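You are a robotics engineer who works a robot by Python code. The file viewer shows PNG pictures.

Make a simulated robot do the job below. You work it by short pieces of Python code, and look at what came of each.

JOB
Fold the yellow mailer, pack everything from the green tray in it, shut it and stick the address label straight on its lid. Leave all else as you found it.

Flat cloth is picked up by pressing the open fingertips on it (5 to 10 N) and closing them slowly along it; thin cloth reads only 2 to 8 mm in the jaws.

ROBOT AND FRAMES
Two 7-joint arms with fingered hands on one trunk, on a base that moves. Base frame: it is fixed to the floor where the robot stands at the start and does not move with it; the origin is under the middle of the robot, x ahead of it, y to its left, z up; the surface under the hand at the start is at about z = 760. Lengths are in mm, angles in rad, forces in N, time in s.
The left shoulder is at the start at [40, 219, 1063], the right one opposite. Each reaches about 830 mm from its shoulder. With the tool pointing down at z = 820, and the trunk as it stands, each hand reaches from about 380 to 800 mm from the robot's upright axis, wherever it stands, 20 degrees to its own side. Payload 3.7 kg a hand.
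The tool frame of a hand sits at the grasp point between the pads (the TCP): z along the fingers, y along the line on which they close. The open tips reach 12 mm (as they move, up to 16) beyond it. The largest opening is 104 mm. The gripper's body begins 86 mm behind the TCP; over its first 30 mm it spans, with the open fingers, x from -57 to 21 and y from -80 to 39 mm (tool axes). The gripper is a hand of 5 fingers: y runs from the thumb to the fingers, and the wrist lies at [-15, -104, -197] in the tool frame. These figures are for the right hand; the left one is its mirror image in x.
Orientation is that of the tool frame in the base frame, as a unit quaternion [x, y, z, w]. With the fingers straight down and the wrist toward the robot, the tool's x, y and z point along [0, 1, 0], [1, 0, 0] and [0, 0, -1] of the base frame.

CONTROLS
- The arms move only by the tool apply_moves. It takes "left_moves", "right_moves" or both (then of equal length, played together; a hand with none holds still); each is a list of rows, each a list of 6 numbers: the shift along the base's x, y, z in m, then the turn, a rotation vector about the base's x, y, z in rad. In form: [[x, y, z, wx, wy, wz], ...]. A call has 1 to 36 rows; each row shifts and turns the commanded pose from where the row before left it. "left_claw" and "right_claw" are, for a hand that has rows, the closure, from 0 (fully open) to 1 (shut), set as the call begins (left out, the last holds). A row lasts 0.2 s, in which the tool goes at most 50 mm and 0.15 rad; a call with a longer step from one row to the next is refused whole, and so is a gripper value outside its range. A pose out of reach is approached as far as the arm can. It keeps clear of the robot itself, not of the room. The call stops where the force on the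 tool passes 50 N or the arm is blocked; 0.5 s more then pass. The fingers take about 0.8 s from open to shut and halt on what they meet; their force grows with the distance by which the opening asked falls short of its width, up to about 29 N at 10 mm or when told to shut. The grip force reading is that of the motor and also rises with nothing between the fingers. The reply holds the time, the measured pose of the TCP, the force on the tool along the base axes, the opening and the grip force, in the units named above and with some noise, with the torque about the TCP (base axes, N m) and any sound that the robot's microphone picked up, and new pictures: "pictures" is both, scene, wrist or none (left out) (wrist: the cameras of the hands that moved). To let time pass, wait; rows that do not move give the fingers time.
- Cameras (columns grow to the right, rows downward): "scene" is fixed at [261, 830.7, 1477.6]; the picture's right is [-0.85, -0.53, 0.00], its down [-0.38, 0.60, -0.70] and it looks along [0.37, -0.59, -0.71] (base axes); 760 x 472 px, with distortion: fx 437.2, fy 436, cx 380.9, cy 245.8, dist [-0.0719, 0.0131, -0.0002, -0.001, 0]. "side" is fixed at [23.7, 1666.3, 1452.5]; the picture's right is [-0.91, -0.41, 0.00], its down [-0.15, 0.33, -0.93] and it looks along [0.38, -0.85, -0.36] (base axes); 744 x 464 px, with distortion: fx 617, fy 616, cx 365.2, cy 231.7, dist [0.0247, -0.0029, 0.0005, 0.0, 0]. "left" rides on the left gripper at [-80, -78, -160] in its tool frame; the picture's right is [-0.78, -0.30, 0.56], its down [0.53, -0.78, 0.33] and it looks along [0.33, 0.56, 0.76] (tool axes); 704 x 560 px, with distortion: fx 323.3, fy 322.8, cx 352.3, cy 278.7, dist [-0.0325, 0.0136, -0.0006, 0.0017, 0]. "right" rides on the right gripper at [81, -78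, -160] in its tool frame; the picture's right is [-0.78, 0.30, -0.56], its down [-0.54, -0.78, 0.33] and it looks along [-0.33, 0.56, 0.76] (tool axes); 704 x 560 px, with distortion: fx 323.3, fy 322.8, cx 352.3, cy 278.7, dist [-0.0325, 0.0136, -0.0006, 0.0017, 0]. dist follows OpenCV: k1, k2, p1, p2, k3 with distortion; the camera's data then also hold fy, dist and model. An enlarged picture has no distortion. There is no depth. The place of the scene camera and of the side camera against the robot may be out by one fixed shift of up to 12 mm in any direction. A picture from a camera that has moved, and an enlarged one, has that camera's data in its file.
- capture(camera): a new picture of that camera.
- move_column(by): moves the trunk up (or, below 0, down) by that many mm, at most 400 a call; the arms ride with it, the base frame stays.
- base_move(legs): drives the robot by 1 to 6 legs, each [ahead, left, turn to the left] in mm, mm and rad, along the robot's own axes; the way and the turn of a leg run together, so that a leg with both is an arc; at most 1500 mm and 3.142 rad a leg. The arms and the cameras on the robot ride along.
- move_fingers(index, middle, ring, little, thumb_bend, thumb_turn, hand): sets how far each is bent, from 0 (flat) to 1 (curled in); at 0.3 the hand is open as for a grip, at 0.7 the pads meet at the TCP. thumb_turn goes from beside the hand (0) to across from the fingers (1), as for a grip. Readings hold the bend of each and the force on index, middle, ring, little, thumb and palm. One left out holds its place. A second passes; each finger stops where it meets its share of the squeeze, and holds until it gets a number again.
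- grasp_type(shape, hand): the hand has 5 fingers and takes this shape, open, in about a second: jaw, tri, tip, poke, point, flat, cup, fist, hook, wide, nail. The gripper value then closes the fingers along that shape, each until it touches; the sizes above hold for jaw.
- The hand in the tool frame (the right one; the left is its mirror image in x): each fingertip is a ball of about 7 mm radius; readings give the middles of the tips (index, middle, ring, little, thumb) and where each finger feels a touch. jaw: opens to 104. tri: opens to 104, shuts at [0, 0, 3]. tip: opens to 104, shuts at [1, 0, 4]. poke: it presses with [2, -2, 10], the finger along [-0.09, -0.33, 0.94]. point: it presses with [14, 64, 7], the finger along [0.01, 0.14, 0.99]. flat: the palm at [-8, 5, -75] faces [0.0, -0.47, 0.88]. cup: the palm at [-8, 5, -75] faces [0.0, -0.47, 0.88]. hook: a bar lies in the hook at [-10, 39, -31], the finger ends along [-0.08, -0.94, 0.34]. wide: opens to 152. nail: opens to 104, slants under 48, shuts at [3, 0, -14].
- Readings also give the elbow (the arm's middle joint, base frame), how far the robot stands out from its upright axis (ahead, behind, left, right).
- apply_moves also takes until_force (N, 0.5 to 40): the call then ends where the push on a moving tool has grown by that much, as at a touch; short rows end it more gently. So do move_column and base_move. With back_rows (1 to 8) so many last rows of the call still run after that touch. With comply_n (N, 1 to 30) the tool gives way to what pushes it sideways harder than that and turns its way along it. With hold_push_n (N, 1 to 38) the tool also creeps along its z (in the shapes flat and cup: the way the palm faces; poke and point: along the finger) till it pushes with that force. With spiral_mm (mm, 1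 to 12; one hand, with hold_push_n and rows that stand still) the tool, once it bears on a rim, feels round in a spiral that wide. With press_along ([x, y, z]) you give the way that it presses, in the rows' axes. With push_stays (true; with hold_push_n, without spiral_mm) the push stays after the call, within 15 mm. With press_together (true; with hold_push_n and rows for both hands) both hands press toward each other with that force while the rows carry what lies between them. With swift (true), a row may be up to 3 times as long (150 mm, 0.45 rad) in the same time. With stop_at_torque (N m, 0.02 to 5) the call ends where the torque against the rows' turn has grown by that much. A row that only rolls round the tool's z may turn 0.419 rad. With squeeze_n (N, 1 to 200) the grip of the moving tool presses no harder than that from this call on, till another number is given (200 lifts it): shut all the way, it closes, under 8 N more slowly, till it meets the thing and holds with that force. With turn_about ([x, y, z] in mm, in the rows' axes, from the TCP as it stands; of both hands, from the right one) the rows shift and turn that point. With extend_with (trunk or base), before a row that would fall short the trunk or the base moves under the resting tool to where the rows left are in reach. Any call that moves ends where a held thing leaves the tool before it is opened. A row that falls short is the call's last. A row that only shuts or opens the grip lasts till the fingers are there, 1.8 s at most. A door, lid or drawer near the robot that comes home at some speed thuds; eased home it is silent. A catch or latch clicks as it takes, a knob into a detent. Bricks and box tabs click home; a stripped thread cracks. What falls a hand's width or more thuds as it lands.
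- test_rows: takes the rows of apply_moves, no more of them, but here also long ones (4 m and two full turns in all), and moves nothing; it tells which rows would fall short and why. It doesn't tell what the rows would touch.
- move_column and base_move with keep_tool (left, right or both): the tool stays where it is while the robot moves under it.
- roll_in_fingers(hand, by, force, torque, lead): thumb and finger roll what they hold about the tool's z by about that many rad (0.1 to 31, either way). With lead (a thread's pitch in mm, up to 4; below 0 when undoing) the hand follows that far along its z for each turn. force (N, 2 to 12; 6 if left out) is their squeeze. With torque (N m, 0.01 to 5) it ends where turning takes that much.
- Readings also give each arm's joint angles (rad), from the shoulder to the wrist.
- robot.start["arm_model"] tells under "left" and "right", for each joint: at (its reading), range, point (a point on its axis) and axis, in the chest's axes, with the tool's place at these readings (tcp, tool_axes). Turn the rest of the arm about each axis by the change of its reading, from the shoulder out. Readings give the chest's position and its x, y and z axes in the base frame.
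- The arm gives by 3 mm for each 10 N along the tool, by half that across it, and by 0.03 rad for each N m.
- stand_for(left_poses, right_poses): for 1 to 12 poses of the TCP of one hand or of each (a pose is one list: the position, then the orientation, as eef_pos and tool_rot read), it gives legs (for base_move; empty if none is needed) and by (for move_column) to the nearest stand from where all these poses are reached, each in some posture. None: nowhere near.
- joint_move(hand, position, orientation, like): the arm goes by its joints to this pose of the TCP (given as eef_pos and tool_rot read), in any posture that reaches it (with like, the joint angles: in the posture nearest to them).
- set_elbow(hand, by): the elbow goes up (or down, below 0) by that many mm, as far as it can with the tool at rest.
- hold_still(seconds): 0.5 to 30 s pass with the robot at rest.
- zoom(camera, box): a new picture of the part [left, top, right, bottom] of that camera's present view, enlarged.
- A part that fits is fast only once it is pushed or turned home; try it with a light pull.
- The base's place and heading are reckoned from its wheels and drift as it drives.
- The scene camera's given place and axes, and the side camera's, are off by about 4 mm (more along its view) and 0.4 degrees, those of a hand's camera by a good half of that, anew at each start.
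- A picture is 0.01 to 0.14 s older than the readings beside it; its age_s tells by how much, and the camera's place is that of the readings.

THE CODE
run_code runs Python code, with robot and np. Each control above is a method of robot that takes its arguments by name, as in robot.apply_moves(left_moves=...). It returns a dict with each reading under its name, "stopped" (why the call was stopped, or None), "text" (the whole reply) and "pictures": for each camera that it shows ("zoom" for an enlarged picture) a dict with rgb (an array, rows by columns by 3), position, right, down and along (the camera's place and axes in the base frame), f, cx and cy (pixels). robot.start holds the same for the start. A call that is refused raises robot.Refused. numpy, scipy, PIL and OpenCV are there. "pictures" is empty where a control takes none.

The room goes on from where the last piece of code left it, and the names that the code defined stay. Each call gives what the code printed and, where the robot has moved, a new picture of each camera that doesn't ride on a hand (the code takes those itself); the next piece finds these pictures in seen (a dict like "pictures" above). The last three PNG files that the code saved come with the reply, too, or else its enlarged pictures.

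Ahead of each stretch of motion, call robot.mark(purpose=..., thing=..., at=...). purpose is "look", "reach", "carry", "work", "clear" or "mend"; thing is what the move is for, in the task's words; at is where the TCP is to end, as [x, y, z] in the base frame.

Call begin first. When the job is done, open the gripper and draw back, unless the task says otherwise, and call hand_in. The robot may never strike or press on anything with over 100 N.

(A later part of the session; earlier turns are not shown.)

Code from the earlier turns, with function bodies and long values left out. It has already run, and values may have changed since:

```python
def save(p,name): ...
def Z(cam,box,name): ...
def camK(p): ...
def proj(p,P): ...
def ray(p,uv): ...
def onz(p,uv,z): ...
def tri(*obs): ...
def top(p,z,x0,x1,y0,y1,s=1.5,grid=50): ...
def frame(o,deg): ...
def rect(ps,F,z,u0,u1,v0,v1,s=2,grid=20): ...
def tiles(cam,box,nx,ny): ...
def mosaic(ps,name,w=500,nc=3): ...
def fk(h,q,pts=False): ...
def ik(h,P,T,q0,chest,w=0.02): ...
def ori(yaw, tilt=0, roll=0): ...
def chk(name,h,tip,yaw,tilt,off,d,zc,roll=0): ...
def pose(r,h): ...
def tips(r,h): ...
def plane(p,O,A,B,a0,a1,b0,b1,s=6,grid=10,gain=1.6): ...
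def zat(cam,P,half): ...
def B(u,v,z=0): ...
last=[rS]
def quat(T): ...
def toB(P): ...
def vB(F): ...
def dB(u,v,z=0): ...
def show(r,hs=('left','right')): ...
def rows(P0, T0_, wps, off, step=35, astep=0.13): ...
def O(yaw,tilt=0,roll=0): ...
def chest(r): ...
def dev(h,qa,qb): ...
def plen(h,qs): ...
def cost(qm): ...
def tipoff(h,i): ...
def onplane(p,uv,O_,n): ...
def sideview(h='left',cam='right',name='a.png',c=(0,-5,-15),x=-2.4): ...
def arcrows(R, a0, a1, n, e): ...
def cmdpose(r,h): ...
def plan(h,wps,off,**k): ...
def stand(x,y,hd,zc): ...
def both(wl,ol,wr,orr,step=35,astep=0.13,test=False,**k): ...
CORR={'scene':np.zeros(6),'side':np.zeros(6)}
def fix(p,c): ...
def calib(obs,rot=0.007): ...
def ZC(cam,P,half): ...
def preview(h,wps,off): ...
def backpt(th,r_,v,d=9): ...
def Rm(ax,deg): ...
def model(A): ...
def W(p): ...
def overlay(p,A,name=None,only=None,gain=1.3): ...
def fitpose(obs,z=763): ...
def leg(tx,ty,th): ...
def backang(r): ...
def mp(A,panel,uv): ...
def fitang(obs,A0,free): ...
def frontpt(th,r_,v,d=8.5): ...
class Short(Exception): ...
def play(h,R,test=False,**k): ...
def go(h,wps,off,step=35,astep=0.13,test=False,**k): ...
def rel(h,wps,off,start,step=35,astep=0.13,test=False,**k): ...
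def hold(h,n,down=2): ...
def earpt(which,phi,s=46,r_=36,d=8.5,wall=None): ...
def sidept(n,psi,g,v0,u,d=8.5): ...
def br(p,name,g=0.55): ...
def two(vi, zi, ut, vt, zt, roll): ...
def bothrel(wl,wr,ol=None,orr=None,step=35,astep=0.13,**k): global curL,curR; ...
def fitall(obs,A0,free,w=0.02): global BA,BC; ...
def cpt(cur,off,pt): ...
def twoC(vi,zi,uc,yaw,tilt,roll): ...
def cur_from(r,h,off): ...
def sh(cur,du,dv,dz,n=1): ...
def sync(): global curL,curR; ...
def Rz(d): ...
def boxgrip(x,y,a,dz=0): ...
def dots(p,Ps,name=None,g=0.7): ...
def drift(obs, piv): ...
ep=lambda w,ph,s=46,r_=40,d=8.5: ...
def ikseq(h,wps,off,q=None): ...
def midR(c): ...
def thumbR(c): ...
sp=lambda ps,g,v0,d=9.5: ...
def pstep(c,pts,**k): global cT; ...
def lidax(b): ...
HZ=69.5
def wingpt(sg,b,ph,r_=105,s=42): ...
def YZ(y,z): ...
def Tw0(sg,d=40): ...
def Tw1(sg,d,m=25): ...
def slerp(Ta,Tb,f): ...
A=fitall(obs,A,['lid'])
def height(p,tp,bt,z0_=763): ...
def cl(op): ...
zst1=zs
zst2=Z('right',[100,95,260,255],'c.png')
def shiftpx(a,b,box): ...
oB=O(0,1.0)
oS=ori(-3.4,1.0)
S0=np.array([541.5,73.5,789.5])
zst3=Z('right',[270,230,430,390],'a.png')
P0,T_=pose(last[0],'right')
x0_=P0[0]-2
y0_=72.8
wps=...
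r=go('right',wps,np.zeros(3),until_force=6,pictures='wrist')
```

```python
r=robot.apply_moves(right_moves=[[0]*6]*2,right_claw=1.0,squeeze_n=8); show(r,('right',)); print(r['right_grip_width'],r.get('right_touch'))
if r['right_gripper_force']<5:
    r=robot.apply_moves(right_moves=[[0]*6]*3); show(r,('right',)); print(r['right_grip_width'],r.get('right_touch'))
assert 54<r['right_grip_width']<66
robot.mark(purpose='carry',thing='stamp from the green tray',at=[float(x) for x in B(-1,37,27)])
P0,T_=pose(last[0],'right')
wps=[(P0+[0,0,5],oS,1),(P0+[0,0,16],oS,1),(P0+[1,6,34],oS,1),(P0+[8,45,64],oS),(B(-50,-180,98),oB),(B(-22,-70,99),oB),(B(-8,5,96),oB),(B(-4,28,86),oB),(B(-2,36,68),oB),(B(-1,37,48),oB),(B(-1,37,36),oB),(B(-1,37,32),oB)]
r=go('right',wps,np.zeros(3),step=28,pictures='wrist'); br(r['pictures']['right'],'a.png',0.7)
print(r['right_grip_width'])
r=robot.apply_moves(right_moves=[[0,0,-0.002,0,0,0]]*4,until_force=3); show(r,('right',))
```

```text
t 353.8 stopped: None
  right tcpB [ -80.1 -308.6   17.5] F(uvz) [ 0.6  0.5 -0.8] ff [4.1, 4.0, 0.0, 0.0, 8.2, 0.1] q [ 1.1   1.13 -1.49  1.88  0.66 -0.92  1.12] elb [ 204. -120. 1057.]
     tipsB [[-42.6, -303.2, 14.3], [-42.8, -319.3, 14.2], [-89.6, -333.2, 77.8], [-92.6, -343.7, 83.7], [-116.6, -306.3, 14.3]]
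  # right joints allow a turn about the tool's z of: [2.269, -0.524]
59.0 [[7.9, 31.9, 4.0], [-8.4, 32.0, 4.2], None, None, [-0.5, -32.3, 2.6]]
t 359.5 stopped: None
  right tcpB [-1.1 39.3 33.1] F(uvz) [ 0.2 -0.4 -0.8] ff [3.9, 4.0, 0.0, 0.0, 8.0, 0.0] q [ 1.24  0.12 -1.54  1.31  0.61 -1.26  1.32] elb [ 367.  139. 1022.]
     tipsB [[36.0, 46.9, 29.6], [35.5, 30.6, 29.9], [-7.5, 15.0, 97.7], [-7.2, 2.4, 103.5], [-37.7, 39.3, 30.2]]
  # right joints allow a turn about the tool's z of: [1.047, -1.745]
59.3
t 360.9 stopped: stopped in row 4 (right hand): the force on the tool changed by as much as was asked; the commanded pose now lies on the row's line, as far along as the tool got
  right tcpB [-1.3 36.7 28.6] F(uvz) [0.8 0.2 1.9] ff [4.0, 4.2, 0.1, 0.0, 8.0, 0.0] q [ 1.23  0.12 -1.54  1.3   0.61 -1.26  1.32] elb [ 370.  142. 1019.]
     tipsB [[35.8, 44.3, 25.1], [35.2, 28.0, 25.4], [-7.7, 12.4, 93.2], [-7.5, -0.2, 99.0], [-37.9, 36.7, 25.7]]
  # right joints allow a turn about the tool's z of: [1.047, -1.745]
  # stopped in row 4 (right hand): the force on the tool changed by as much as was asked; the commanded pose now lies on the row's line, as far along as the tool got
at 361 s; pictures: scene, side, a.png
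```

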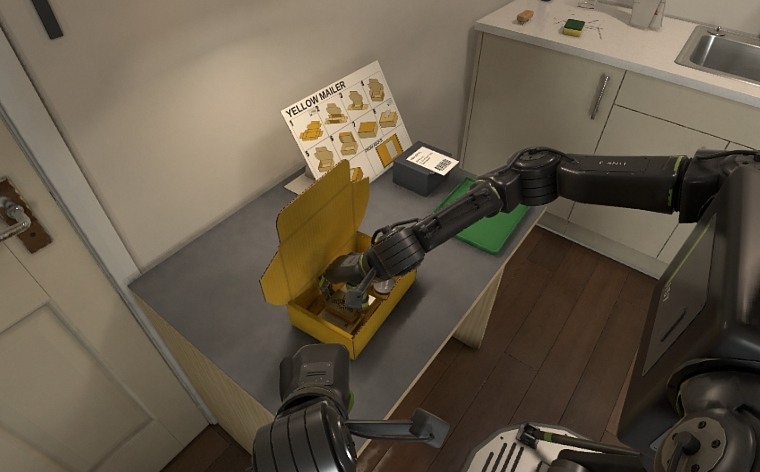

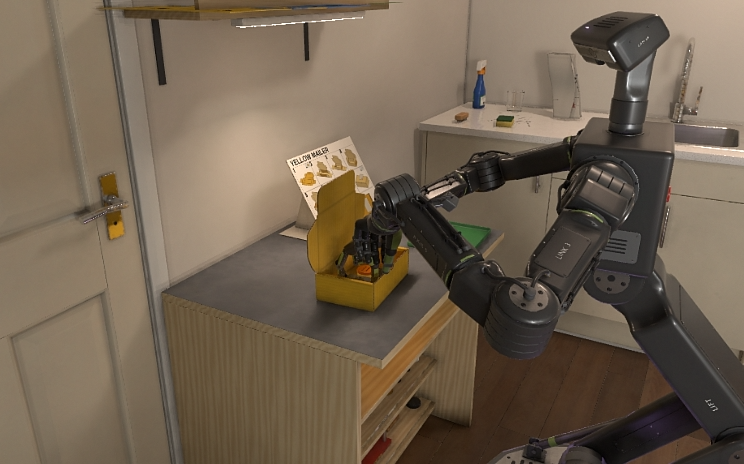

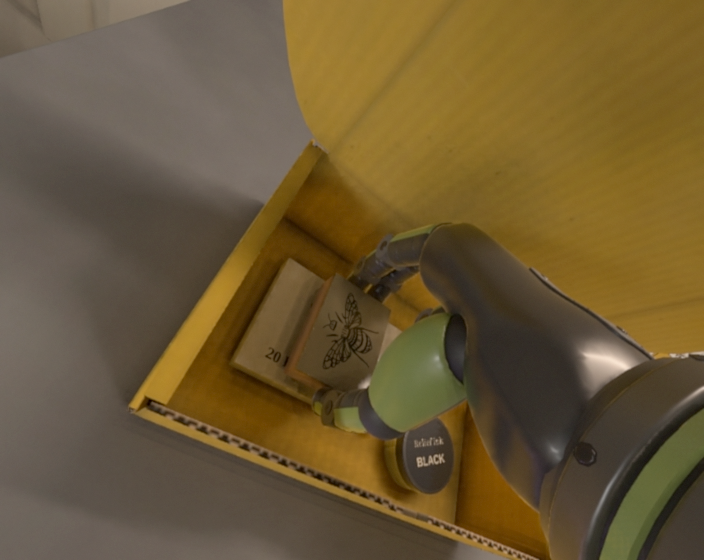

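```python
RW,SW,MW=88,43,22
def wp_(sg,b,ph): return wingpt(sg,b,ph,RW,SW)
def wseq(sg,b0=3.6):
    Ta=Tw0(sg,40); Tb=Tw1(sg,40,MW); Tc=Tw1(sg,15,MW); out=[]
    for ph,b in [(8,b0+3),(18,b0+4),(30,b0+5),(42,b0+5),(54,b0+6),(66,b0+6),(76,b0+7),(86,b0+8),(94,b0+9)]:
        out.append((wp_(sg,b,ph),slerp(Ta,Tb,ph/94),1))
    for b in (17,22,27,32,36,40): out.append((wp_(sg,b,94),slerp(Tb,Tc,(b-12.6)/27.4),1))
    return out
def prepose(sg,b0=3.6,back=55):
    T=Tw0(sg,40); return (wp_(sg,b0,0)-T[:,2]*back,T)
def tuckpt(b,ps,d,v,off=8.5):
    rh,nh=lidax(b); p=np.radians(ps); t=np.cos(p)*rh+np.sin(p)*nh; no=np.sin(p)*rh-np.cos(p)*nh
    return B(*(np.array([73.5,v,HZ])+143*rh+d*t+off*no))
def lidpt(b,r_,v,off=8.5):
    rh,nh=lidax(b); return B(*(np.array([73.5,v,HZ])+r_*rh-off*nh))
print(HZ)
z3=np.zeros(3)
for h,sg in (('right',-1),('left',1)):
    print(h); q=ikseq(h,[prepose(sg),(wp_(sg,3.6,0),Tw0(sg,40))]+wseq(sg)[2::3],z3)
    if h=='right': qR=q
    else: qL=q
print('tuck'); ikseq('right',[(tuckpt(40,p,45,-10),O(25,t)) for p,t in [(0,15),(50,18),(108,22)]]+[(tuckpt(68,105,38,-10),O(25,33))],np.array([0,-30,3.]),qR)
print('block')
for T in (O(-90,25),O(-60,25),O(-45,20),YZ((1,0,0),(0,-0.6,-0.8))): ikseq('left',[(B(60,170,120),T),(B(84,15,35),T)],np.array([0,8,4.]),qL)
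print({k:(np.round(v['range'],2) if 'range' in v else None) for k,v in enumerate(robot.start['arm_model']['left']['joints'])} if 'joints' in robot.start['arm_model']['left'] else robot.start['arm_model']['left'].keys())
```

```text
69.5
right
  ik [  68. -187.  193.] [ 0.99  0.66 -0.66  1.24  1.51 -0.97  0.47] 0 0.0
  ik [  68. -145.  157.] [ 0.93  0.59 -0.71  1.26  1.43 -0.88  0.52] 0 0.0
  ik [  39. -139.  153.] [ 0.66  0.55 -0.5   1.69  0.72 -0.98  1.3 ] 0 0.0
  ik [  20. -119.  150.] [ 0.55  0.31 -0.5   1.89  0.07 -1.37  1.85] 0 0.0
  ik [ 12. -99. 146.] [ 0.59  0.09 -0.59  1.83 -0.29 -1.67  2.15] 0 0.0
  ik [ -5. -99. 128.] [ 0.42  0.18 -0.68  1.9  -0.49 -1.44  2.34] 0 0.0
  ik [-16. -99. 109.] [ 0.31  0.24 -0.76  1.86 -0.75 -1.24  2.61] 0 0.0
left
  ik [ 68. 187. 193.] [ 0.88  0.61 -0.44  1.29  1.35 -1.08  0.49] 0 0.0
  ik [ 68. 145. 157.] [ 0.83  0.54 -0.48  1.31  1.27 -0.99  0.53] 0 0.0
  ik [ 39. 139. 153.] [ 0.57  0.46 -0.32  1.73  0.65 -1.08  1.2 ] 0 0.0
  ik [ 20. 119. 150.] [ 0.47  0.2  -0.35  1.92 -0.01 -1.4   1.71] 0 0.0
  ik [ 12.  99. 146.] [ 0.51 -0.01 -0.46  1.85 -0.42 -1.64  2.02] 0 0.0
  ik [ -5.  99. 128.] [ 0.32  0.08 -0.55  1.93 -0.58 -1.39  2.22] 0 0.0
  ik [-16.  99. 109.] [ 0.2   0.15 -0.62  1.88 -0.82 -1.16  2.5 ] 0 0.0
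tuck
  ik [-41. -10. 219.] [ 1.14  0.32 -0.93  1.78  0.63 -1.4   0.65] 0 0.0
  ik [-63. -10. 188.] [ 1.03  0.38 -0.96  1.91  0.51 -1.35  0.72] 0 0.0
  ik [-49. -10. 145.] [ 0.93  0.4  -0.99  1.88  0.38 -1.19  0.73] 0 0.0
  ik [-72. -10.  86.] [ 0.64  0.46 -1.01  1.97 -0.02 -0.94  0.86] 0 0.0
block
  ik [ 60. 170. 120.] [ 1.35  0.29 -0.95  0.14 -1.09  1.6   1.37] 8 0.04
  ik [84. 15. 35.] [ 1.23  0.03 -0.95  0.13 -1.1   1.25  1.36] 21 0.12
  ik [ 60. 170. 120.] [ 1.07  0.73 -1.02  1.15 -1.11  0.86  2.09] 0 0.0
  ik [84. 15. 35.] [ 1.04  0.34 -1.12  0.89 -1.21  0.64  2.06] 0 0.0
  ik [ 60. 170. 120.] [ 1.14  0.82 -1.19  1.4  -1.51  0.62  2.71] 0 0.0
  ik [84. 15. 35.] [ 1.05  0.4  -1.24  1.13 -1.89  0.49  2.95] 0 0.0
  ik [ 60. 170. 120.] [ 0.71  0.41 -0.23  1.4   0.91 -1.25  0.42] 0 0.0
  ik [84. 15. 35.] [ 0.73  0.09 -0.4   1.13  0.64 -0.96  0.5 ] 0 0.0
dict_keys(['at', 'range', 'point', 'axis', 'slides', 'tcp', 'tool_axes'])
at 361 s; pictures: none, as the robot has not moved
```

```python
print(np.round(robot.start['arm_model']['left']['range'],2).tolist())
def longrows(h,wps,off=np.zeros(3),start=None):
    P,T=cmdpose(last[0],h) if start is None else start
    return rows(P,T,[(w[0],w[1],1) for w in wps],off,step=1e4,astep=1e4)
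WR=[(B(-3,36,80),oB),(B(-20,10,125),oB),(B(-20,-150,175),slerp(oB,Tw0(-1,40),0.7)),(B(20,-190,193),Tw0(-1,40)),prepose(-1),(wp_(-1,3.6,0),Tw0(-1,40))]+wseq(-1)
PL,TL=pose(last[0],'left')
WL=[(PL,TL),(PL,TL),((PL+prepose(1)[0])/2,slerp(TL,Tw0(1,40),0.6)),(B(30,195,195),Tw0(1,40)),prepose(1),(wp_(1,3.6,0),Tw0(1,40))]+wseq(1)
print(robot.test_rows(left_moves=longrows('left',WL),right_moves=longrows('right',WR))['text'])
for T in (O(-70,0),O(-70,10),O(-60,10)): ikseq('left',[(B(-40,170,130),slerp(Tw1(1,15,MW),T,0.4)),(B(60,130,130),T),(B(83,25,50),T)],np.array([0,56,3.]),qL)
```

```text
[[-1.15, 2.97], [-0.4, 2.57], [-2.57, 2.57], [0.03, 2.51], [-2.86, 2.86], [-2.01, 2.01], [-3.0, 3.0]]
every row is in reach
left fingertips at the last pose, as now bent (base frame): [[599.0, 494.0, 872.0], [594.0, 494.0, 856.0], [587.0, 497.0, 841.0], [573.0, 503.0, 829.0], [585.0, 466.0, 870.0]]
right fingertips at the last pose, as now bent (base frame): [[609.0, 251.0, 874.0], [605.0, 251.0, 858.0], [523.0, 264.0, 862.0], [515.0, 261.0, 852.0], [579.0, 319.0, 873.0]]
  ik [-40. 170. 130.] [ 0.35  1.1  -0.88  2.16 -0.34 -0.54  2.2 ] 0 0.0
  ik [ 60. 130. 130.] [ 1.5   0.62 -1.55  1.02 -1.1   1.1   2.19] 0 0.0
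  ik [83. 25. 50.] [ 1.37  0.3  -1.57  0.73 -1.12  0.96  2.17] 0 0.0
  ik [-40. 170. 130.] [ 0.24  1.04 -0.8   2.13 -0.55 -0.51  2.33] 0 0.0
  ik [ 60. 130. 130.] [ 1.32  0.68 -1.3   1.04 -1.11  1.07  2.09] 0 0.0
  ik [83. 25. 50.] [ 1.23  0.37 -1.34  0.79 -1.15  0.92  2.04] 0 0.0
  ik [-40. 170. 130.] [ 0.26  1.01 -0.81  2.17 -0.44 -0.64  2.23] 0 0.0
  ik [ 60. 130. 130.] [ 1.34  0.78 -1.4   1.26 -1.2   0.86  2.38] 0 0.0
  ik [83. 25. 50.] [ 1.25  0.47 -1.46  1.05 -1.27  0.69  2.4 ] 0 0.0
at 361 s; pictures: scene, side
```

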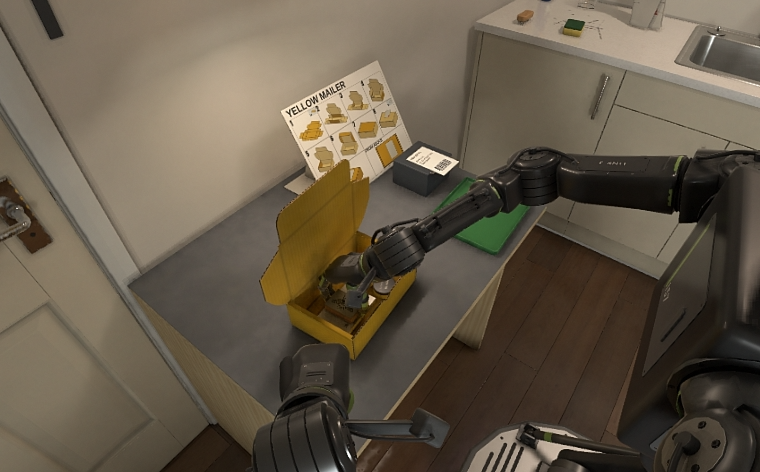

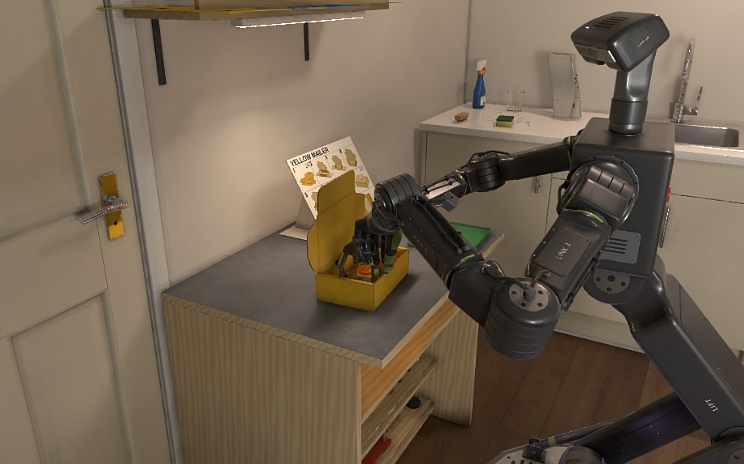

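```python
robot.mark(purpose='clear',thing='stamp in the box',at=[float(x) for x in B(-20,10,125)])
r=robot.apply_moves(right_moves=[[0]*6],right_claw=0.3); show(r,('right',)); print(r['right_grip_width'])
robot.mark(purpose='reach',thing='wings of the mailer lid',at=[float(x) for x in prepose(-1,back=60)[0]])
T0r,T0l=Tw0(-1,40),Tw0(1,40)
wr=[(B(-2,37,42),oB,1),(B(-4,35,70),oB,1),(B(-8,26,98),oB,1),(B(-16,-20,128),slerp(oB,T0r,0.15),2),(B(-18,-150,178),slerp(oB,T0r,0.75),5),(B(-2,-190,195),T0r,2),(B(30,-196,199),T0r,1),(prepose(-1,back=60)[0],T0r,2)]
PL,TL=pose(last[0],'left')
wl=[(PL,TL,3),(B(-60,235,200),slerp(TL,T0l,0.6),6),(B(10,205,200),T0l,4),(prepose(1,back=60)[0],T0l,2)]
both(wl,z3,wr,z3,test=True)
r=both(wl,z3,wr,z3,pictures='wrist')
pwl,pwr=r['pictures']['left'],r['pictures']['right']
overlay(pwl,A,'a.png'); overlay(pwr,A,'b.png')
```

```text
t 362.2 stopped: None
  right tcpB [-2.  38.2 28.6] F(uvz) [-0.4 -0.2 -0.1] ff [0.0, 0.0, 0.1, 0.0, 0.0, 0.1] q [ 1.23  0.12 -1.54  1.31  0.61 -1.26  1.32] elb [ 370.  142. 1019.]
     tipsB [[41.7, 47.5, 25.1], [42.0, 29.8, 24.9], [-10.1, 13.4, 85.5], [-10.1, 1.4, 92.1], [-47.0, 38.5, 25.2]]
  # right joints allow a turn about the tool's z of: [1.047, -1.745]
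72.1
15 every row is in reach
left fingertips at the last pose, as now bent (base frame): [[686.0, 567.0, 957.0], [686.0, 578.0, 944.0], [687.0, 591.0, 935.0], [689.0, 611.0, 930.0], [655.0, 571.0, 954.0]]
right fingertips at the last pose, as now bent (base frame): [[718.0, 200.0, 960.0], [719.0, 189.0, 947.0], [668.0, 131.0, 973.0], [668.0, 118.0, 969.0], [630.0, 193.0, 953.0]]
t 366.3 stopped: None
  left tcpB [ 67.7 188.1 195.7] F(uvz) [-0.  -0.4  0.3] ff [0.1, 0.0, 0.0, 0.0, 0.0, 0.0] q [ 0.89  0.64 -0.47  1.3   1.39 -1.06  0.5 ] elb [289. 780. 976.]
     tipsB [[82.9, 181.7, 197.9], [83.0, 192.1, 184.8], [83.9, 206.1, 174.6], [86.1, 224.9, 171.1], [52.2, 185.8, 194.0]]
  right tcpB [  67.4 -191.5  194.1] F(uvz) [ 0.2  0.4 -0.3] ff [0.1, 0.0, 0.0, 0.1, 0.0, 0.0] q [ 1.15  0.78 -1.01  1.25  1.75 -0.8   0.46] elb [ 288.  -52. 1038.]
     tipsB [[111.0, -182.2, 199.1], [111.4, -193.5, 185.4], [60.6, -251.1, 210.9], [60.0, -261.8, 206.9], [22.4, -189.3, 192.1]]
  # left joints allow a turn about the tool's z of: [1.047, -1.745]
  # right joints allow a turn about the tool's z of: [1.571, -1.047]
at 366 s; pictures: scene, side, a.png, b.png
```

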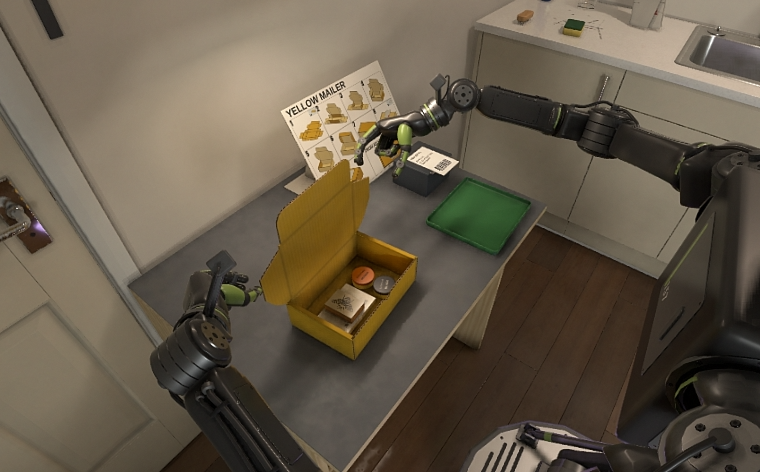

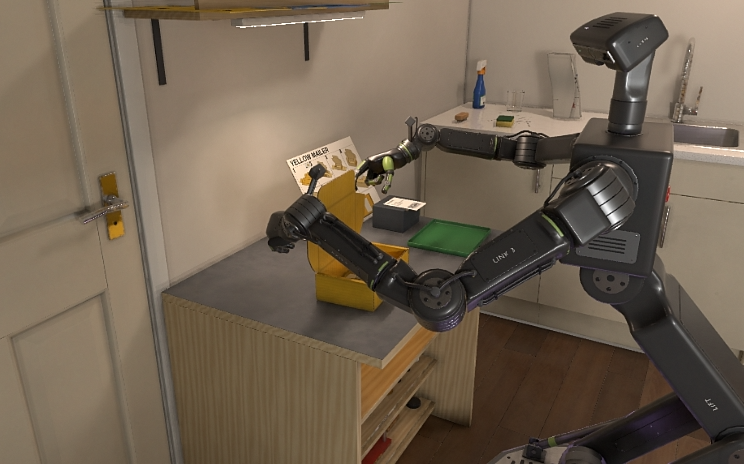

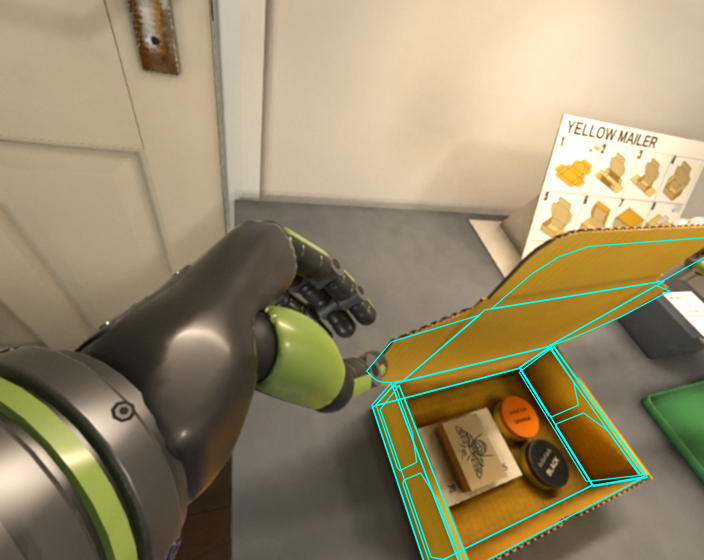

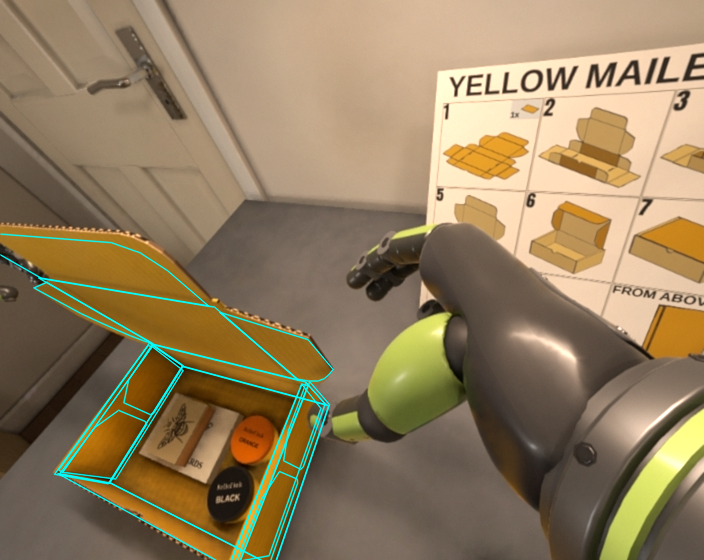

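```python
r=robot.grasp_type(shape='tip',hand='right'); r=robot.grasp_type(shape='tip',hand='left'); show(r)
print(r['left_fingertips'],r['right_fingertips'])
za=Z('left',[350,215,590,425],'a.png'); zb=Z('right',[110,215,350,425],'b.png')
overlay(za,A,'a.png',only=['wingL','tuck','lid','topL']); overlay(zb,A,'b.png',only=['wingR','tuck','lid','topR'])
for z,pn,s in ((za,'wingL',1),(zb,'wingR',-1)): print(proj(z,mp(A,pn,(258,162*s))),proj(z,mp(A,pn,(204,162*s))),proj(z,mp(A,'tuck',(346,78*s))))
```

```text
t 368.1 stopped: None
  left tcpB [ 67.6 188.1 196. ] F(uvz) [-0.1 -0.4 -0.8] ff [0.0, 0.1, 0.0, 0.0, 0.0, 0.0] q [ 0.89  0.64 -0.47  1.3   1.39 -1.06  0.5 ] elb [289. 780. 976.]
     tipsB [[125.1, 184.9, 194.8], [65.1, 227.9, 217.6], [61.2, 244.2, 209.8], [58.6, 254.0, 205.2], [9.8, 186.3, 194.8]]
  right tcpB [  67.4 -191.7  194.2] F(uvz) [ 0.2 -0.7 -0.9] ff [0.1, 0.1, 0.0, 0.1, 0.1, 0.1] q [ 1.15  0.78 -1.01  1.25  1.75 -0.8   0.46] elb [ 288.  -52. 1038.]
     tipsB [[125.4, -188.1, 193.7], [64.0, -233.6, 217.8], [60.6, -251.3, 211.0], [60.0, -262.0, 207.0], [7.9, -190.6, 192.0]]
[[-1.3, 57.5, 3.1], [8.9, -2.5, -44.4], [25.4, -6.3, -51.9], [35.2, -8.9, -56.5], [0.0, -57.8, 2.2]] [[1.8, 58.0, 3.2], [-8.9, -3.4, -47.2], [-25.5, -6.8, -56.4], [-35.4, -7.4, -62.0], [-0.9, -59.5, 2.2]]
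[137.89757672 336.15088132] [ 73.75930857 413.73283032] [663.46234258  83.73012065]
[561.91733712 329.43522943] [627.95218711 408.24503354] [34.43182274 72.80766235]
at 369 s; pictures: scene, side, a.png, b.png
```

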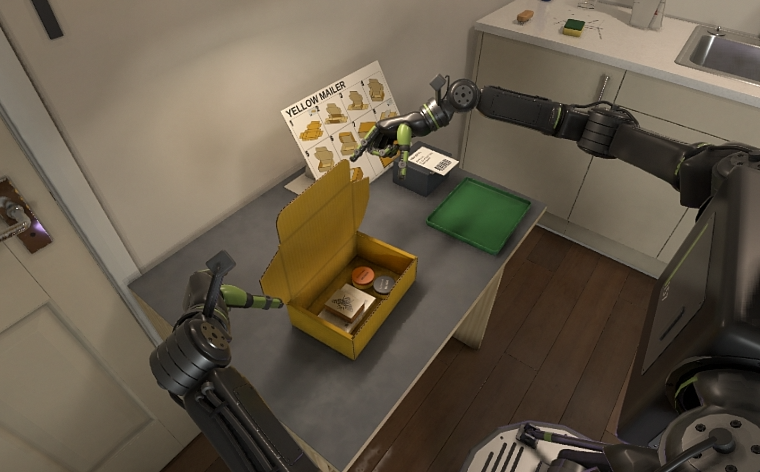

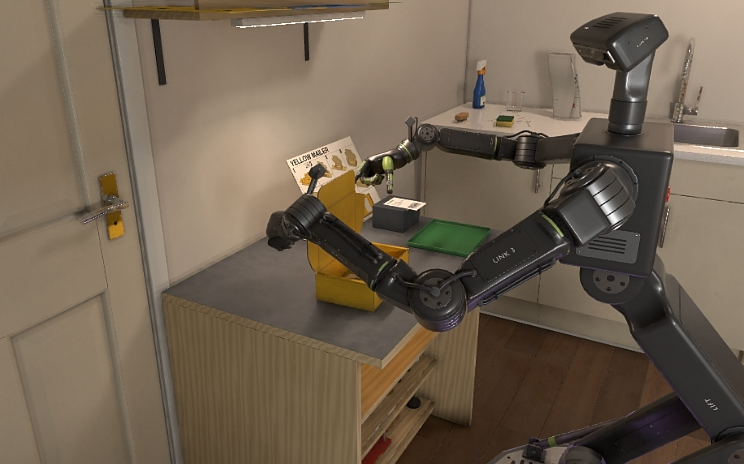

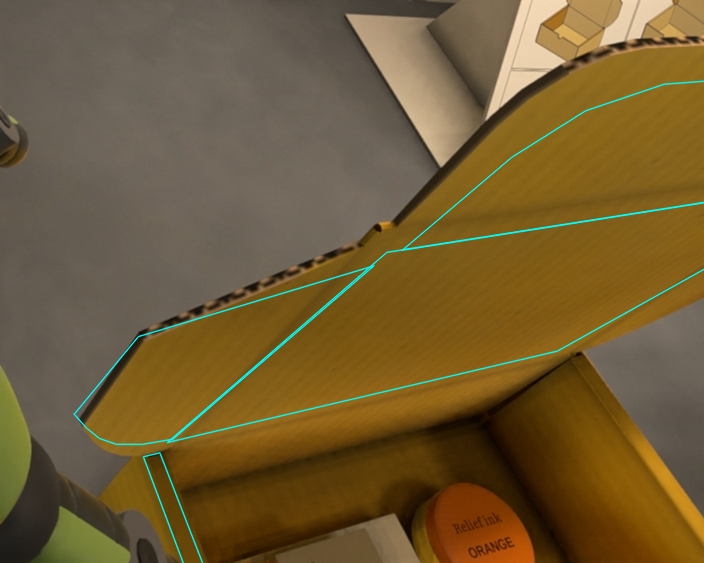

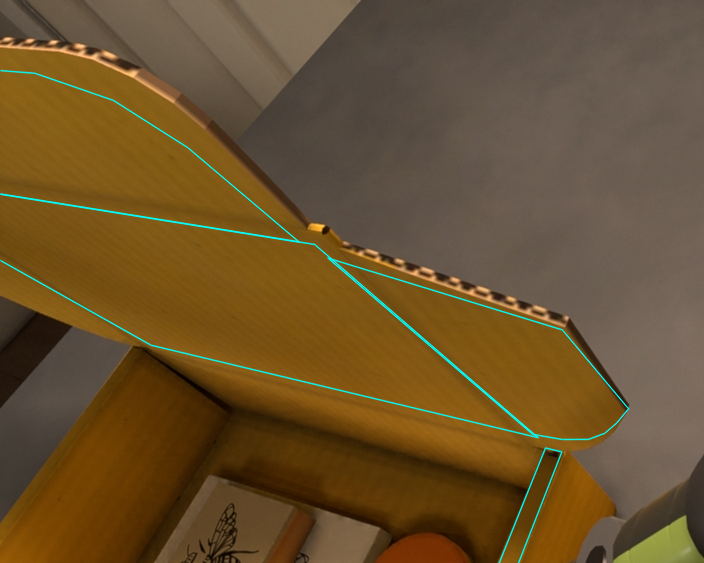

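```python
ps=fix(seen['scene'],CORR['scene']) if 'scene' in CORR else seen['scene']
obs=[(za,'wingL',(258,162),(141,334),0.4),(za,'wingL',(204,162),(79,421),0.4),(za,'lid',(285,102),(383,227),0.4),(zb,'wingR',(258,-162),(568,321),0.4),(zb,'wingR',(204,-162),(627,410),0.4),(zb,'lid',(285,-102),(319,229),0.4),
     (pwl,'outR',(-75,-182),(653,478),1),(pwr,'outL',(-75,182),(54,472),1),(ps,'base',(-75,116),(353,359),1),(ps,'outR',(-75,-182),(417,257),1),(ps,'outL',(-75,182),(352,339),1)]
A2=fitall(obs,A,['lid','wingL','wingR'],w=0.15)
```

```text
BC [604.3 381.9 760. ] BA -0.1 moved uv -0.7 -0.2 turn -0.6
{'back': 90, 'lid': 1.1, 'front': 90, 'efL': 90, 'ebL': 90, 'outL': 90, 'topL': 90, 'inL': 90, 'efR': 90, 'ebR': 90, 'outR': 90, 'topR': 90, 'inR': 90, 'wingL': 5.6, 'wingR': 0.5} res [ 0.  0.  0. -1. -0.  0.  0.  1.  1. -0.  0. -0. -5.  1.  0.  1.  1.  1.
  1.  1.  1.  1.]
at 369 s; pictures: none, as the robot has not moved
```

```python
A=A2; op=np.array([0,0,3.5]); T0r,T0l=Tw0(-1,40),Tw0(1,40)
pl,pr=wp_(1,1.1,4),wp_(-1,1.1,0.5)
robot.mark(purpose='reach',thing='wings of the mailer lid',at=[float(x) for x in pr])
r=both([(pl-T0l[:,2]*12,T0l,3),(pl,T0l,2)],op,[(pr-T0r[:,2]*12,T0r,3),(pr,T0r,2)],op,left_claw=0.75,right_claw=0.75)
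r=robot.apply_moves(left_moves=[[0]*6]*4,right_moves=[[0]*6]*4,left_claw=1.0,right_claw=1.0,squeeze_n=15,pictures='wrist'); show(r)
for h in ('left','right'): print(r[h+'_grip_width'],r[h+'_gripper_force'],r.get(h+'_touch'),r[h+'_fingertips'])
za=Z('left',[250,215,490,425],'a.png'); zb=Z('right',[210,215,450,425],'b.png')
```

```text
t 371.3 stopped: None
  left tcpB [ 67.6 149.2 159.5] F(uvz) [ 0.1  0.1 -0.4] ff [0.0, 0.0, 0.0, 0.1, 0.1, 0.0] q [ 0.84  0.57 -0.51  1.31  1.31 -0.98  0.52] elb [291. 760. 956.]
     tipsB [[86.9, 146.9, 156.4], [63.3, 190.1, 182.8], [60.6, 207.3, 175.4], [59.3, 220.4, 172.0], [46.1, 146.8, 157.6]]
  right tcpB [  71.1 -147.2  160.5] F(uvz) [ 1.  -0.6  0.4] ff [0.1, 0.0, 0.0, 0.0, 0.1, 0.1] q [ 1.11  0.71 -1.06  1.28  1.64 -0.7   0.56] elb [ 294.  -38. 1021.]
     tipsB [[91.0, -144.1, 159.3], [67.7, -189.0, 184.1], [64.0, -205.4, 177.3], [63.7, -217.5, 173.4], [50.0, -144.9, 159.6]]
  # left joints allow a turn about the tool's z of: [1.047, -1.745]
  # right joints allow a turn about the tool's z of: [1.745, -1.047]
t 373.6 stopped: None
  left tcpB [ 68.1 148.9 157.9] F(uvz) [ 0.2 -0.3 -0.1] ff [13.6, 0.1, 0.0, 0.0, 13.6, 0.0] q [ 0.84  0.57 -0.51  1.31  1.31 -0.98  0.52] elb [291. 758. 956.]
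     tipsB [[72.6, 144.5, 156.9], [64.0, 198.4, 187.7], [61.0, 214.9, 179.2], [61.4, 224.4, 174.8], [61.9, 146.2, 156.5]]
  right tcpB [  71.2 -146.9  160.5] F(uvz) [0.8 0.1 0.5] ff [12.8, 0.0, 0.0, 0.1, 12.4, 0.0] q [ 1.11  0.71 -1.06  1.28  1.64 -0.7   0.56] elb [ 294.  -38. 1021.]
     tipsB [[75.1, -142.7, 159.6], [66.8, -195.2, 189.2], [64.1, -210.1, 181.0], [63.3, -222.4, 176.8], [63.7, -145.6, 158.7]]
  # left joints allow a turn about the tool's z of: [1.047, -1.745]
  # right joints allow a turn about the tool's z of: [1.745, -1.047]
0.3 15.1 [[-2.2, 1.4, 4.2], None, None, None, [0.2, -2.2, 2.6]] [[-2.0, 4.5, 4.0], [9.2, -3.9, -57.1], [26.3, -6.9, -64.2], [35.8, -6.5, -68.7], [-0.6, -6.2, 2.9]]
0.3 15.1 [[2.1, 0.2, 4.5], None, None, None, [0.2, -2.5, 1.8]] [[2.0, 3.8, 3.8], [-9.1, -4.3, -55.4], [-25.0, -7.0, -61.5], [-36.2, -7.8, -68.2], [-0.5, -7.6, 2.2]]
at 374 s; pictures: scene, side, a.png, b.png
```

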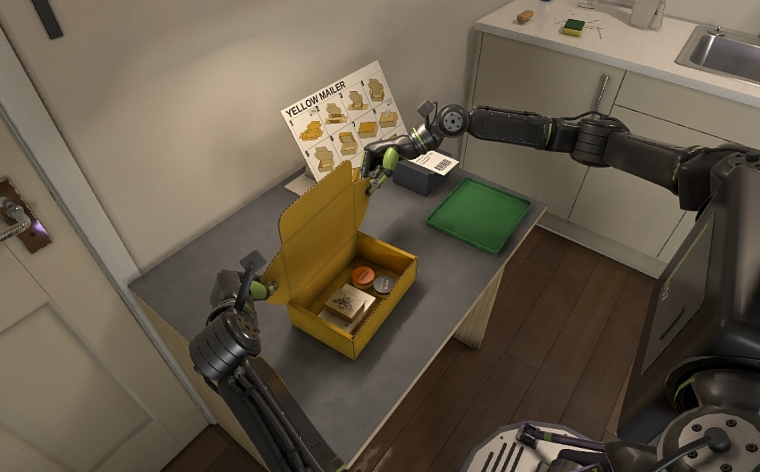

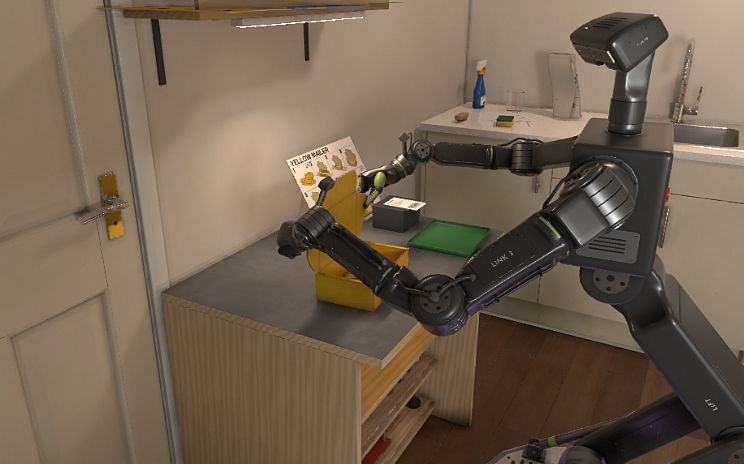

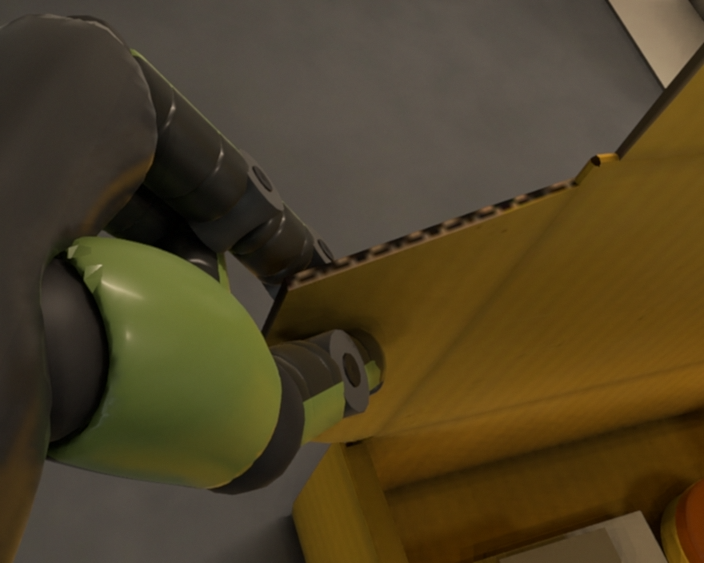

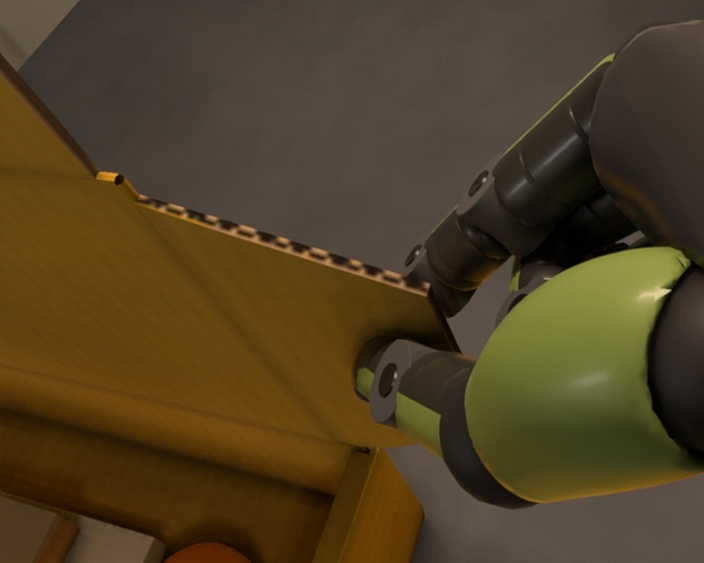

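```python
pin={}
for h,sg in (('left',1),('right',-1)):
    F=np.array(r[h+'_fingertips']); o=(F[0]+F[4])/2; P,T=pose(r,h); p=toB(P+T@o)
    pin[sg]=dict(o=o,r=p[2]-HZ+0.1,s=abs(p[1])-102+0.1); print(h,o,p.round(1))
def wq(sg,b,ph): return wingpt(sg,b,ph,pin[sg]['r'],pin[sg]['s'])
def wo(sg,b,ph):
    Tb=Tw1(sg,40,MW); Tc=Tw1(sg,15,MW)
    return slerp(slerp(Tw0(sg,40),Tb,min(ph/94,1)),Tc,np.clip((b-12)/28,0,1))
def wmove(seq,**k):
    return both([(wq(1,b,ph),wo(1,b,ph),1) for ph,b in seq],pin[1]['o'],[(wq(-1,b,ph),wo(-1,b,ph),1) for ph,b in seq],pin[-1]['o'],astep=0.145,**k)
robot.mark(purpose='work',thing='wings of the mailer lid',at=[float(x) for x in wq(-1,12,94)])
r=wmove([(6,3),(13,5),(21,6),(29,7),(37,7.5),(45,8),(53,8.5)],pictures='wrist')
A3=dict(A,lid=8.5,wingL=53,wingR=53)
overlay(r['pictures']['left'],A3,'a.png',only=['wingL','wingR','lid','topL','topR','front']); overlay(r['pictures']['right'],A3,'b.png',only=['wingL','wingR','lid','topL','topR','front'])
```

```text
left [-1.3  -0.85  3.45] [ 67.3 145.4 156.7]
right [ 0.75 -1.9   3.  ] [  69.4 -144.2  159.1]
t 375.6 stopped: None
  left tcpB [ 26.8 139.7 156.9] F(uvz) [-0.3  7.6  2.3] ff [19.4, 0.0, 0.0, 0.1, 14.1, 0.1] q [ 0.56  0.5  -0.48  1.9   0.31 -1.22  1.74] elb [242. 743. 897.]
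     tipsB [[34.0, 140.2, 155.6], [-7.8, 179.4, 184.8], [-20.2, 189.1, 176.9], [-27.9, 196.4, 170.2], [23.1, 134.6, 155.4]]
  right tcpB [  27.8 -138.2  158.2] F(uvz) [-0.7 -7.9  2.3] ff [17.8, 0.0, 0.1, 0.0, 13.5, 0.0] q [ 0.93  0.75 -1.03  1.88  0.4  -1.08  2.18] elb [268. -47. 989.]
     tipsB [[34.6, -139.4, 155.7], [-6.7, -177.9, 186.2], [-18.3, -187.5, 176.4], [-27.5, -195.3, 170.9], [23.4, -133.4, 156.1]]
  # left joints allow a turn about the tool's z of: [6.283, -1.92]
  # right joints allow a turn about the tool's z of: [1.92, -6.283]
at 376 s; pictures: scene, side, a.png, b.png
```

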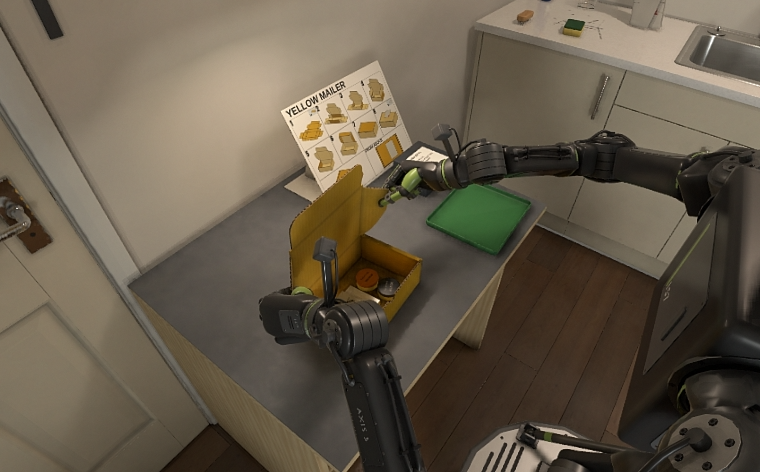

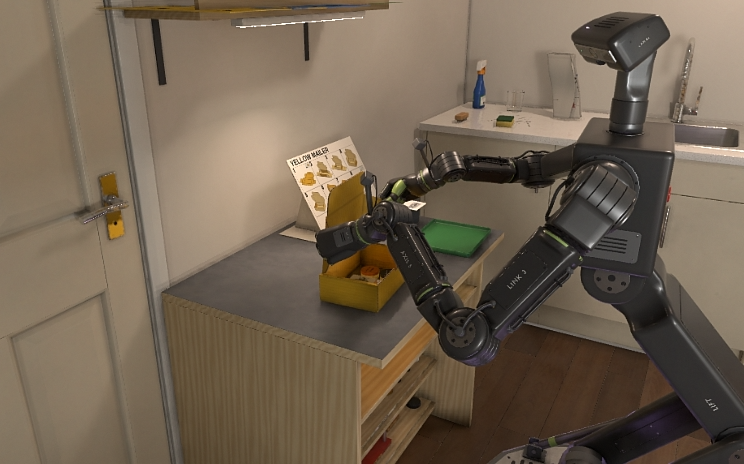

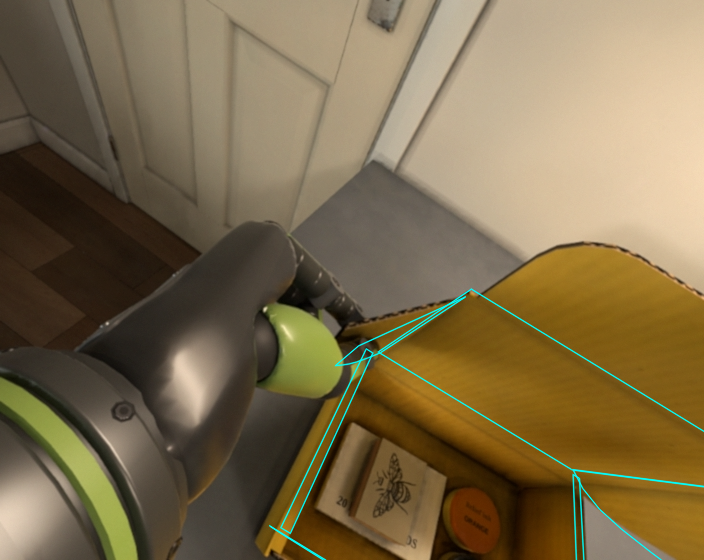

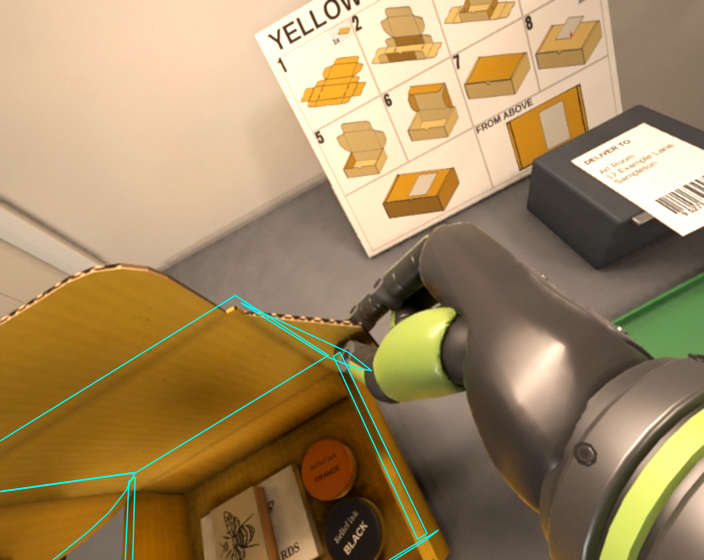

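```python
pwl,pwr=r['pictures']['left'],r['pictures']['right']
za=Z('left',[290,250,530,460],'a.png'); zb=Z('right',[190,250,430,460],'b.png')
zc=ZC('scene',B(20,0,120),100); br(zc,'c.png',0.7)
print(r['left_torque'],r['right_torque'],r['left_fingertips'],r['right_fingertips'],r.get('left_touch'),r.get('right_touch'))
```

```text
[0.02, -0.06, 0.11] [-0.01, 0.0, -0.02] [[-2.1, 5.9, 3.8], [9.0, -3.2, -58.9], [24.7, -5.1, -66.5], [36.5, -5.2, -71.0], [1.0, -5.9, 2.4]] [[0.7, 6.1, 3.9], [-8.5, -3.2, -58.9], [-25.4, -4.3, -65.0], [-37.0, -5.4, -71.3], [-1.9, -6.2, 2.3]] [[-1.2, 1.9, 5.0], None, None, None, [-0.3, -1.1, 0.9]] [[-0.2, 1.7, 4.0], None, None, None, [0.8, -1.2, 2.2]]
at 376 s; pictures: a.png, b.png, c.png
```

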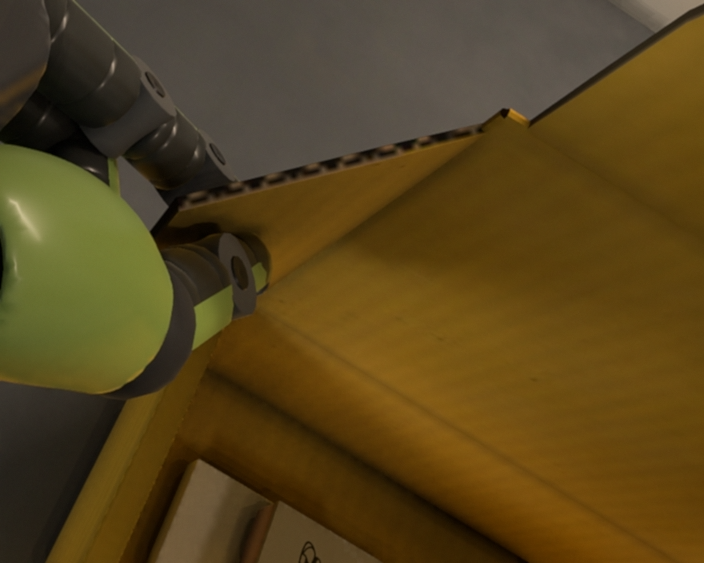

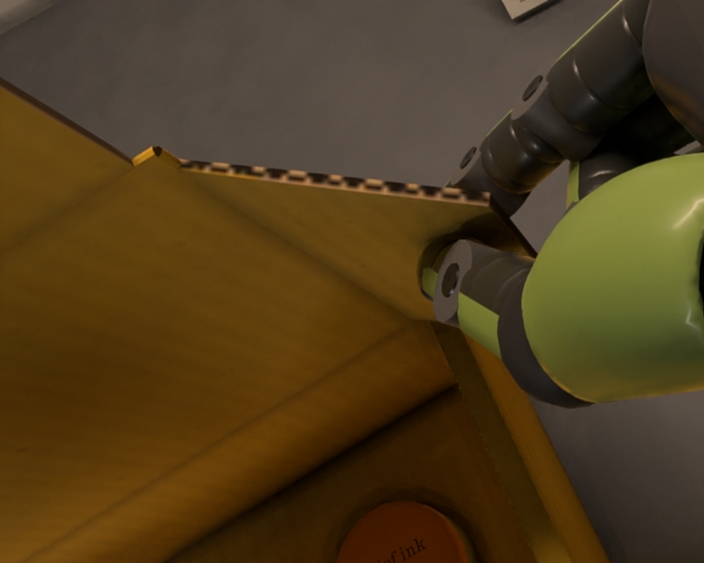

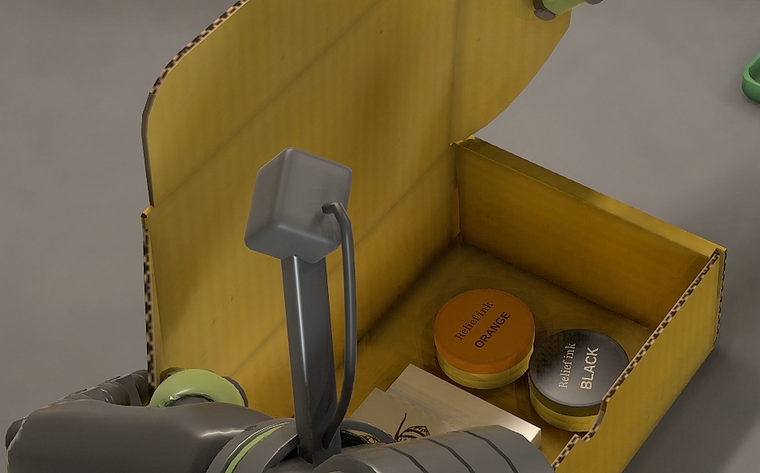

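```python
sd=fix(seen['side'],CORR['side']); zd=ZC('side',B(-10,100,50),45); br(zd,'c.png',0.7)
obs=[(za,'wingL',(258,162),(181,203),0.4),(za,'lid',(285,102),(507,113),0.4),(zb,'wingR',(258,-162),(489,201),0.4),(zb,'lid',(285,-102),(157,151),0.4),
     (zc,'outR',(-75,-182),(727,250),0.3),(zc,'base',(-75,-116),(716,343),0.3),(zc,'outR',(75,-182),(473,137),0.3),(zc,'lid',(285,102),(144,214),0.3),(zc,'wingL',(258,162),(152,390),0.2),(pwl,'outL',(-75,182),(256,541),0.7)]
A3=fitall(obs,dict(A,lid=8.5,wingL=40,wingR=40),['lid','wingL','wingR'],w=0.01)
def inpanel(A_,pn,P):
    R,t,_=model(A_)[pn]; return R.T@(toB(P)-t)
for h,sg,pn in (('left',1,'wingL'),('right',-1,'wingR')):
    t=tips(last[0],h); print(h,(inpanel(A3,pn,(t[0]+t[4])/2)-[142,sg*102,1.5]).round(1))
overlay(zd,A3,'c.png',gain=1.2); overlay(za,A3,'a.png',only=['wingL','lid','topL'],gain=1.5); overlay(zb,A3,'b.png',only=['wingR','lid','topR'],gain=1.5)
```

```text
BC [594.1 384.7 760. ] BA -1.5 moved uv -10.3 2.8 turn -1.4
{'back': 90, 'lid': 6.5, 'front': 90, 'efL': 90, 'ebL': 90, 'outL': 90, 'topL': 90, 'inL': 90, 'efR': 90, 'ebR': 90, 'outR': 90, 'topR': 90, 'inR': 90, 'wingL': 42.9, 'wingR': 31.7} res [ 0.  0.  3.  0.  1.  0. -4.  2. -0.  3.  1.  3. -4. -1. -1. -1. -0. -0.
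  5.  2.]
left [89.3 43.6 -2.3]
right [ 88.9 -41.8  -1.2]
at 376 s; pictures: c.png, a.png, b.png
```

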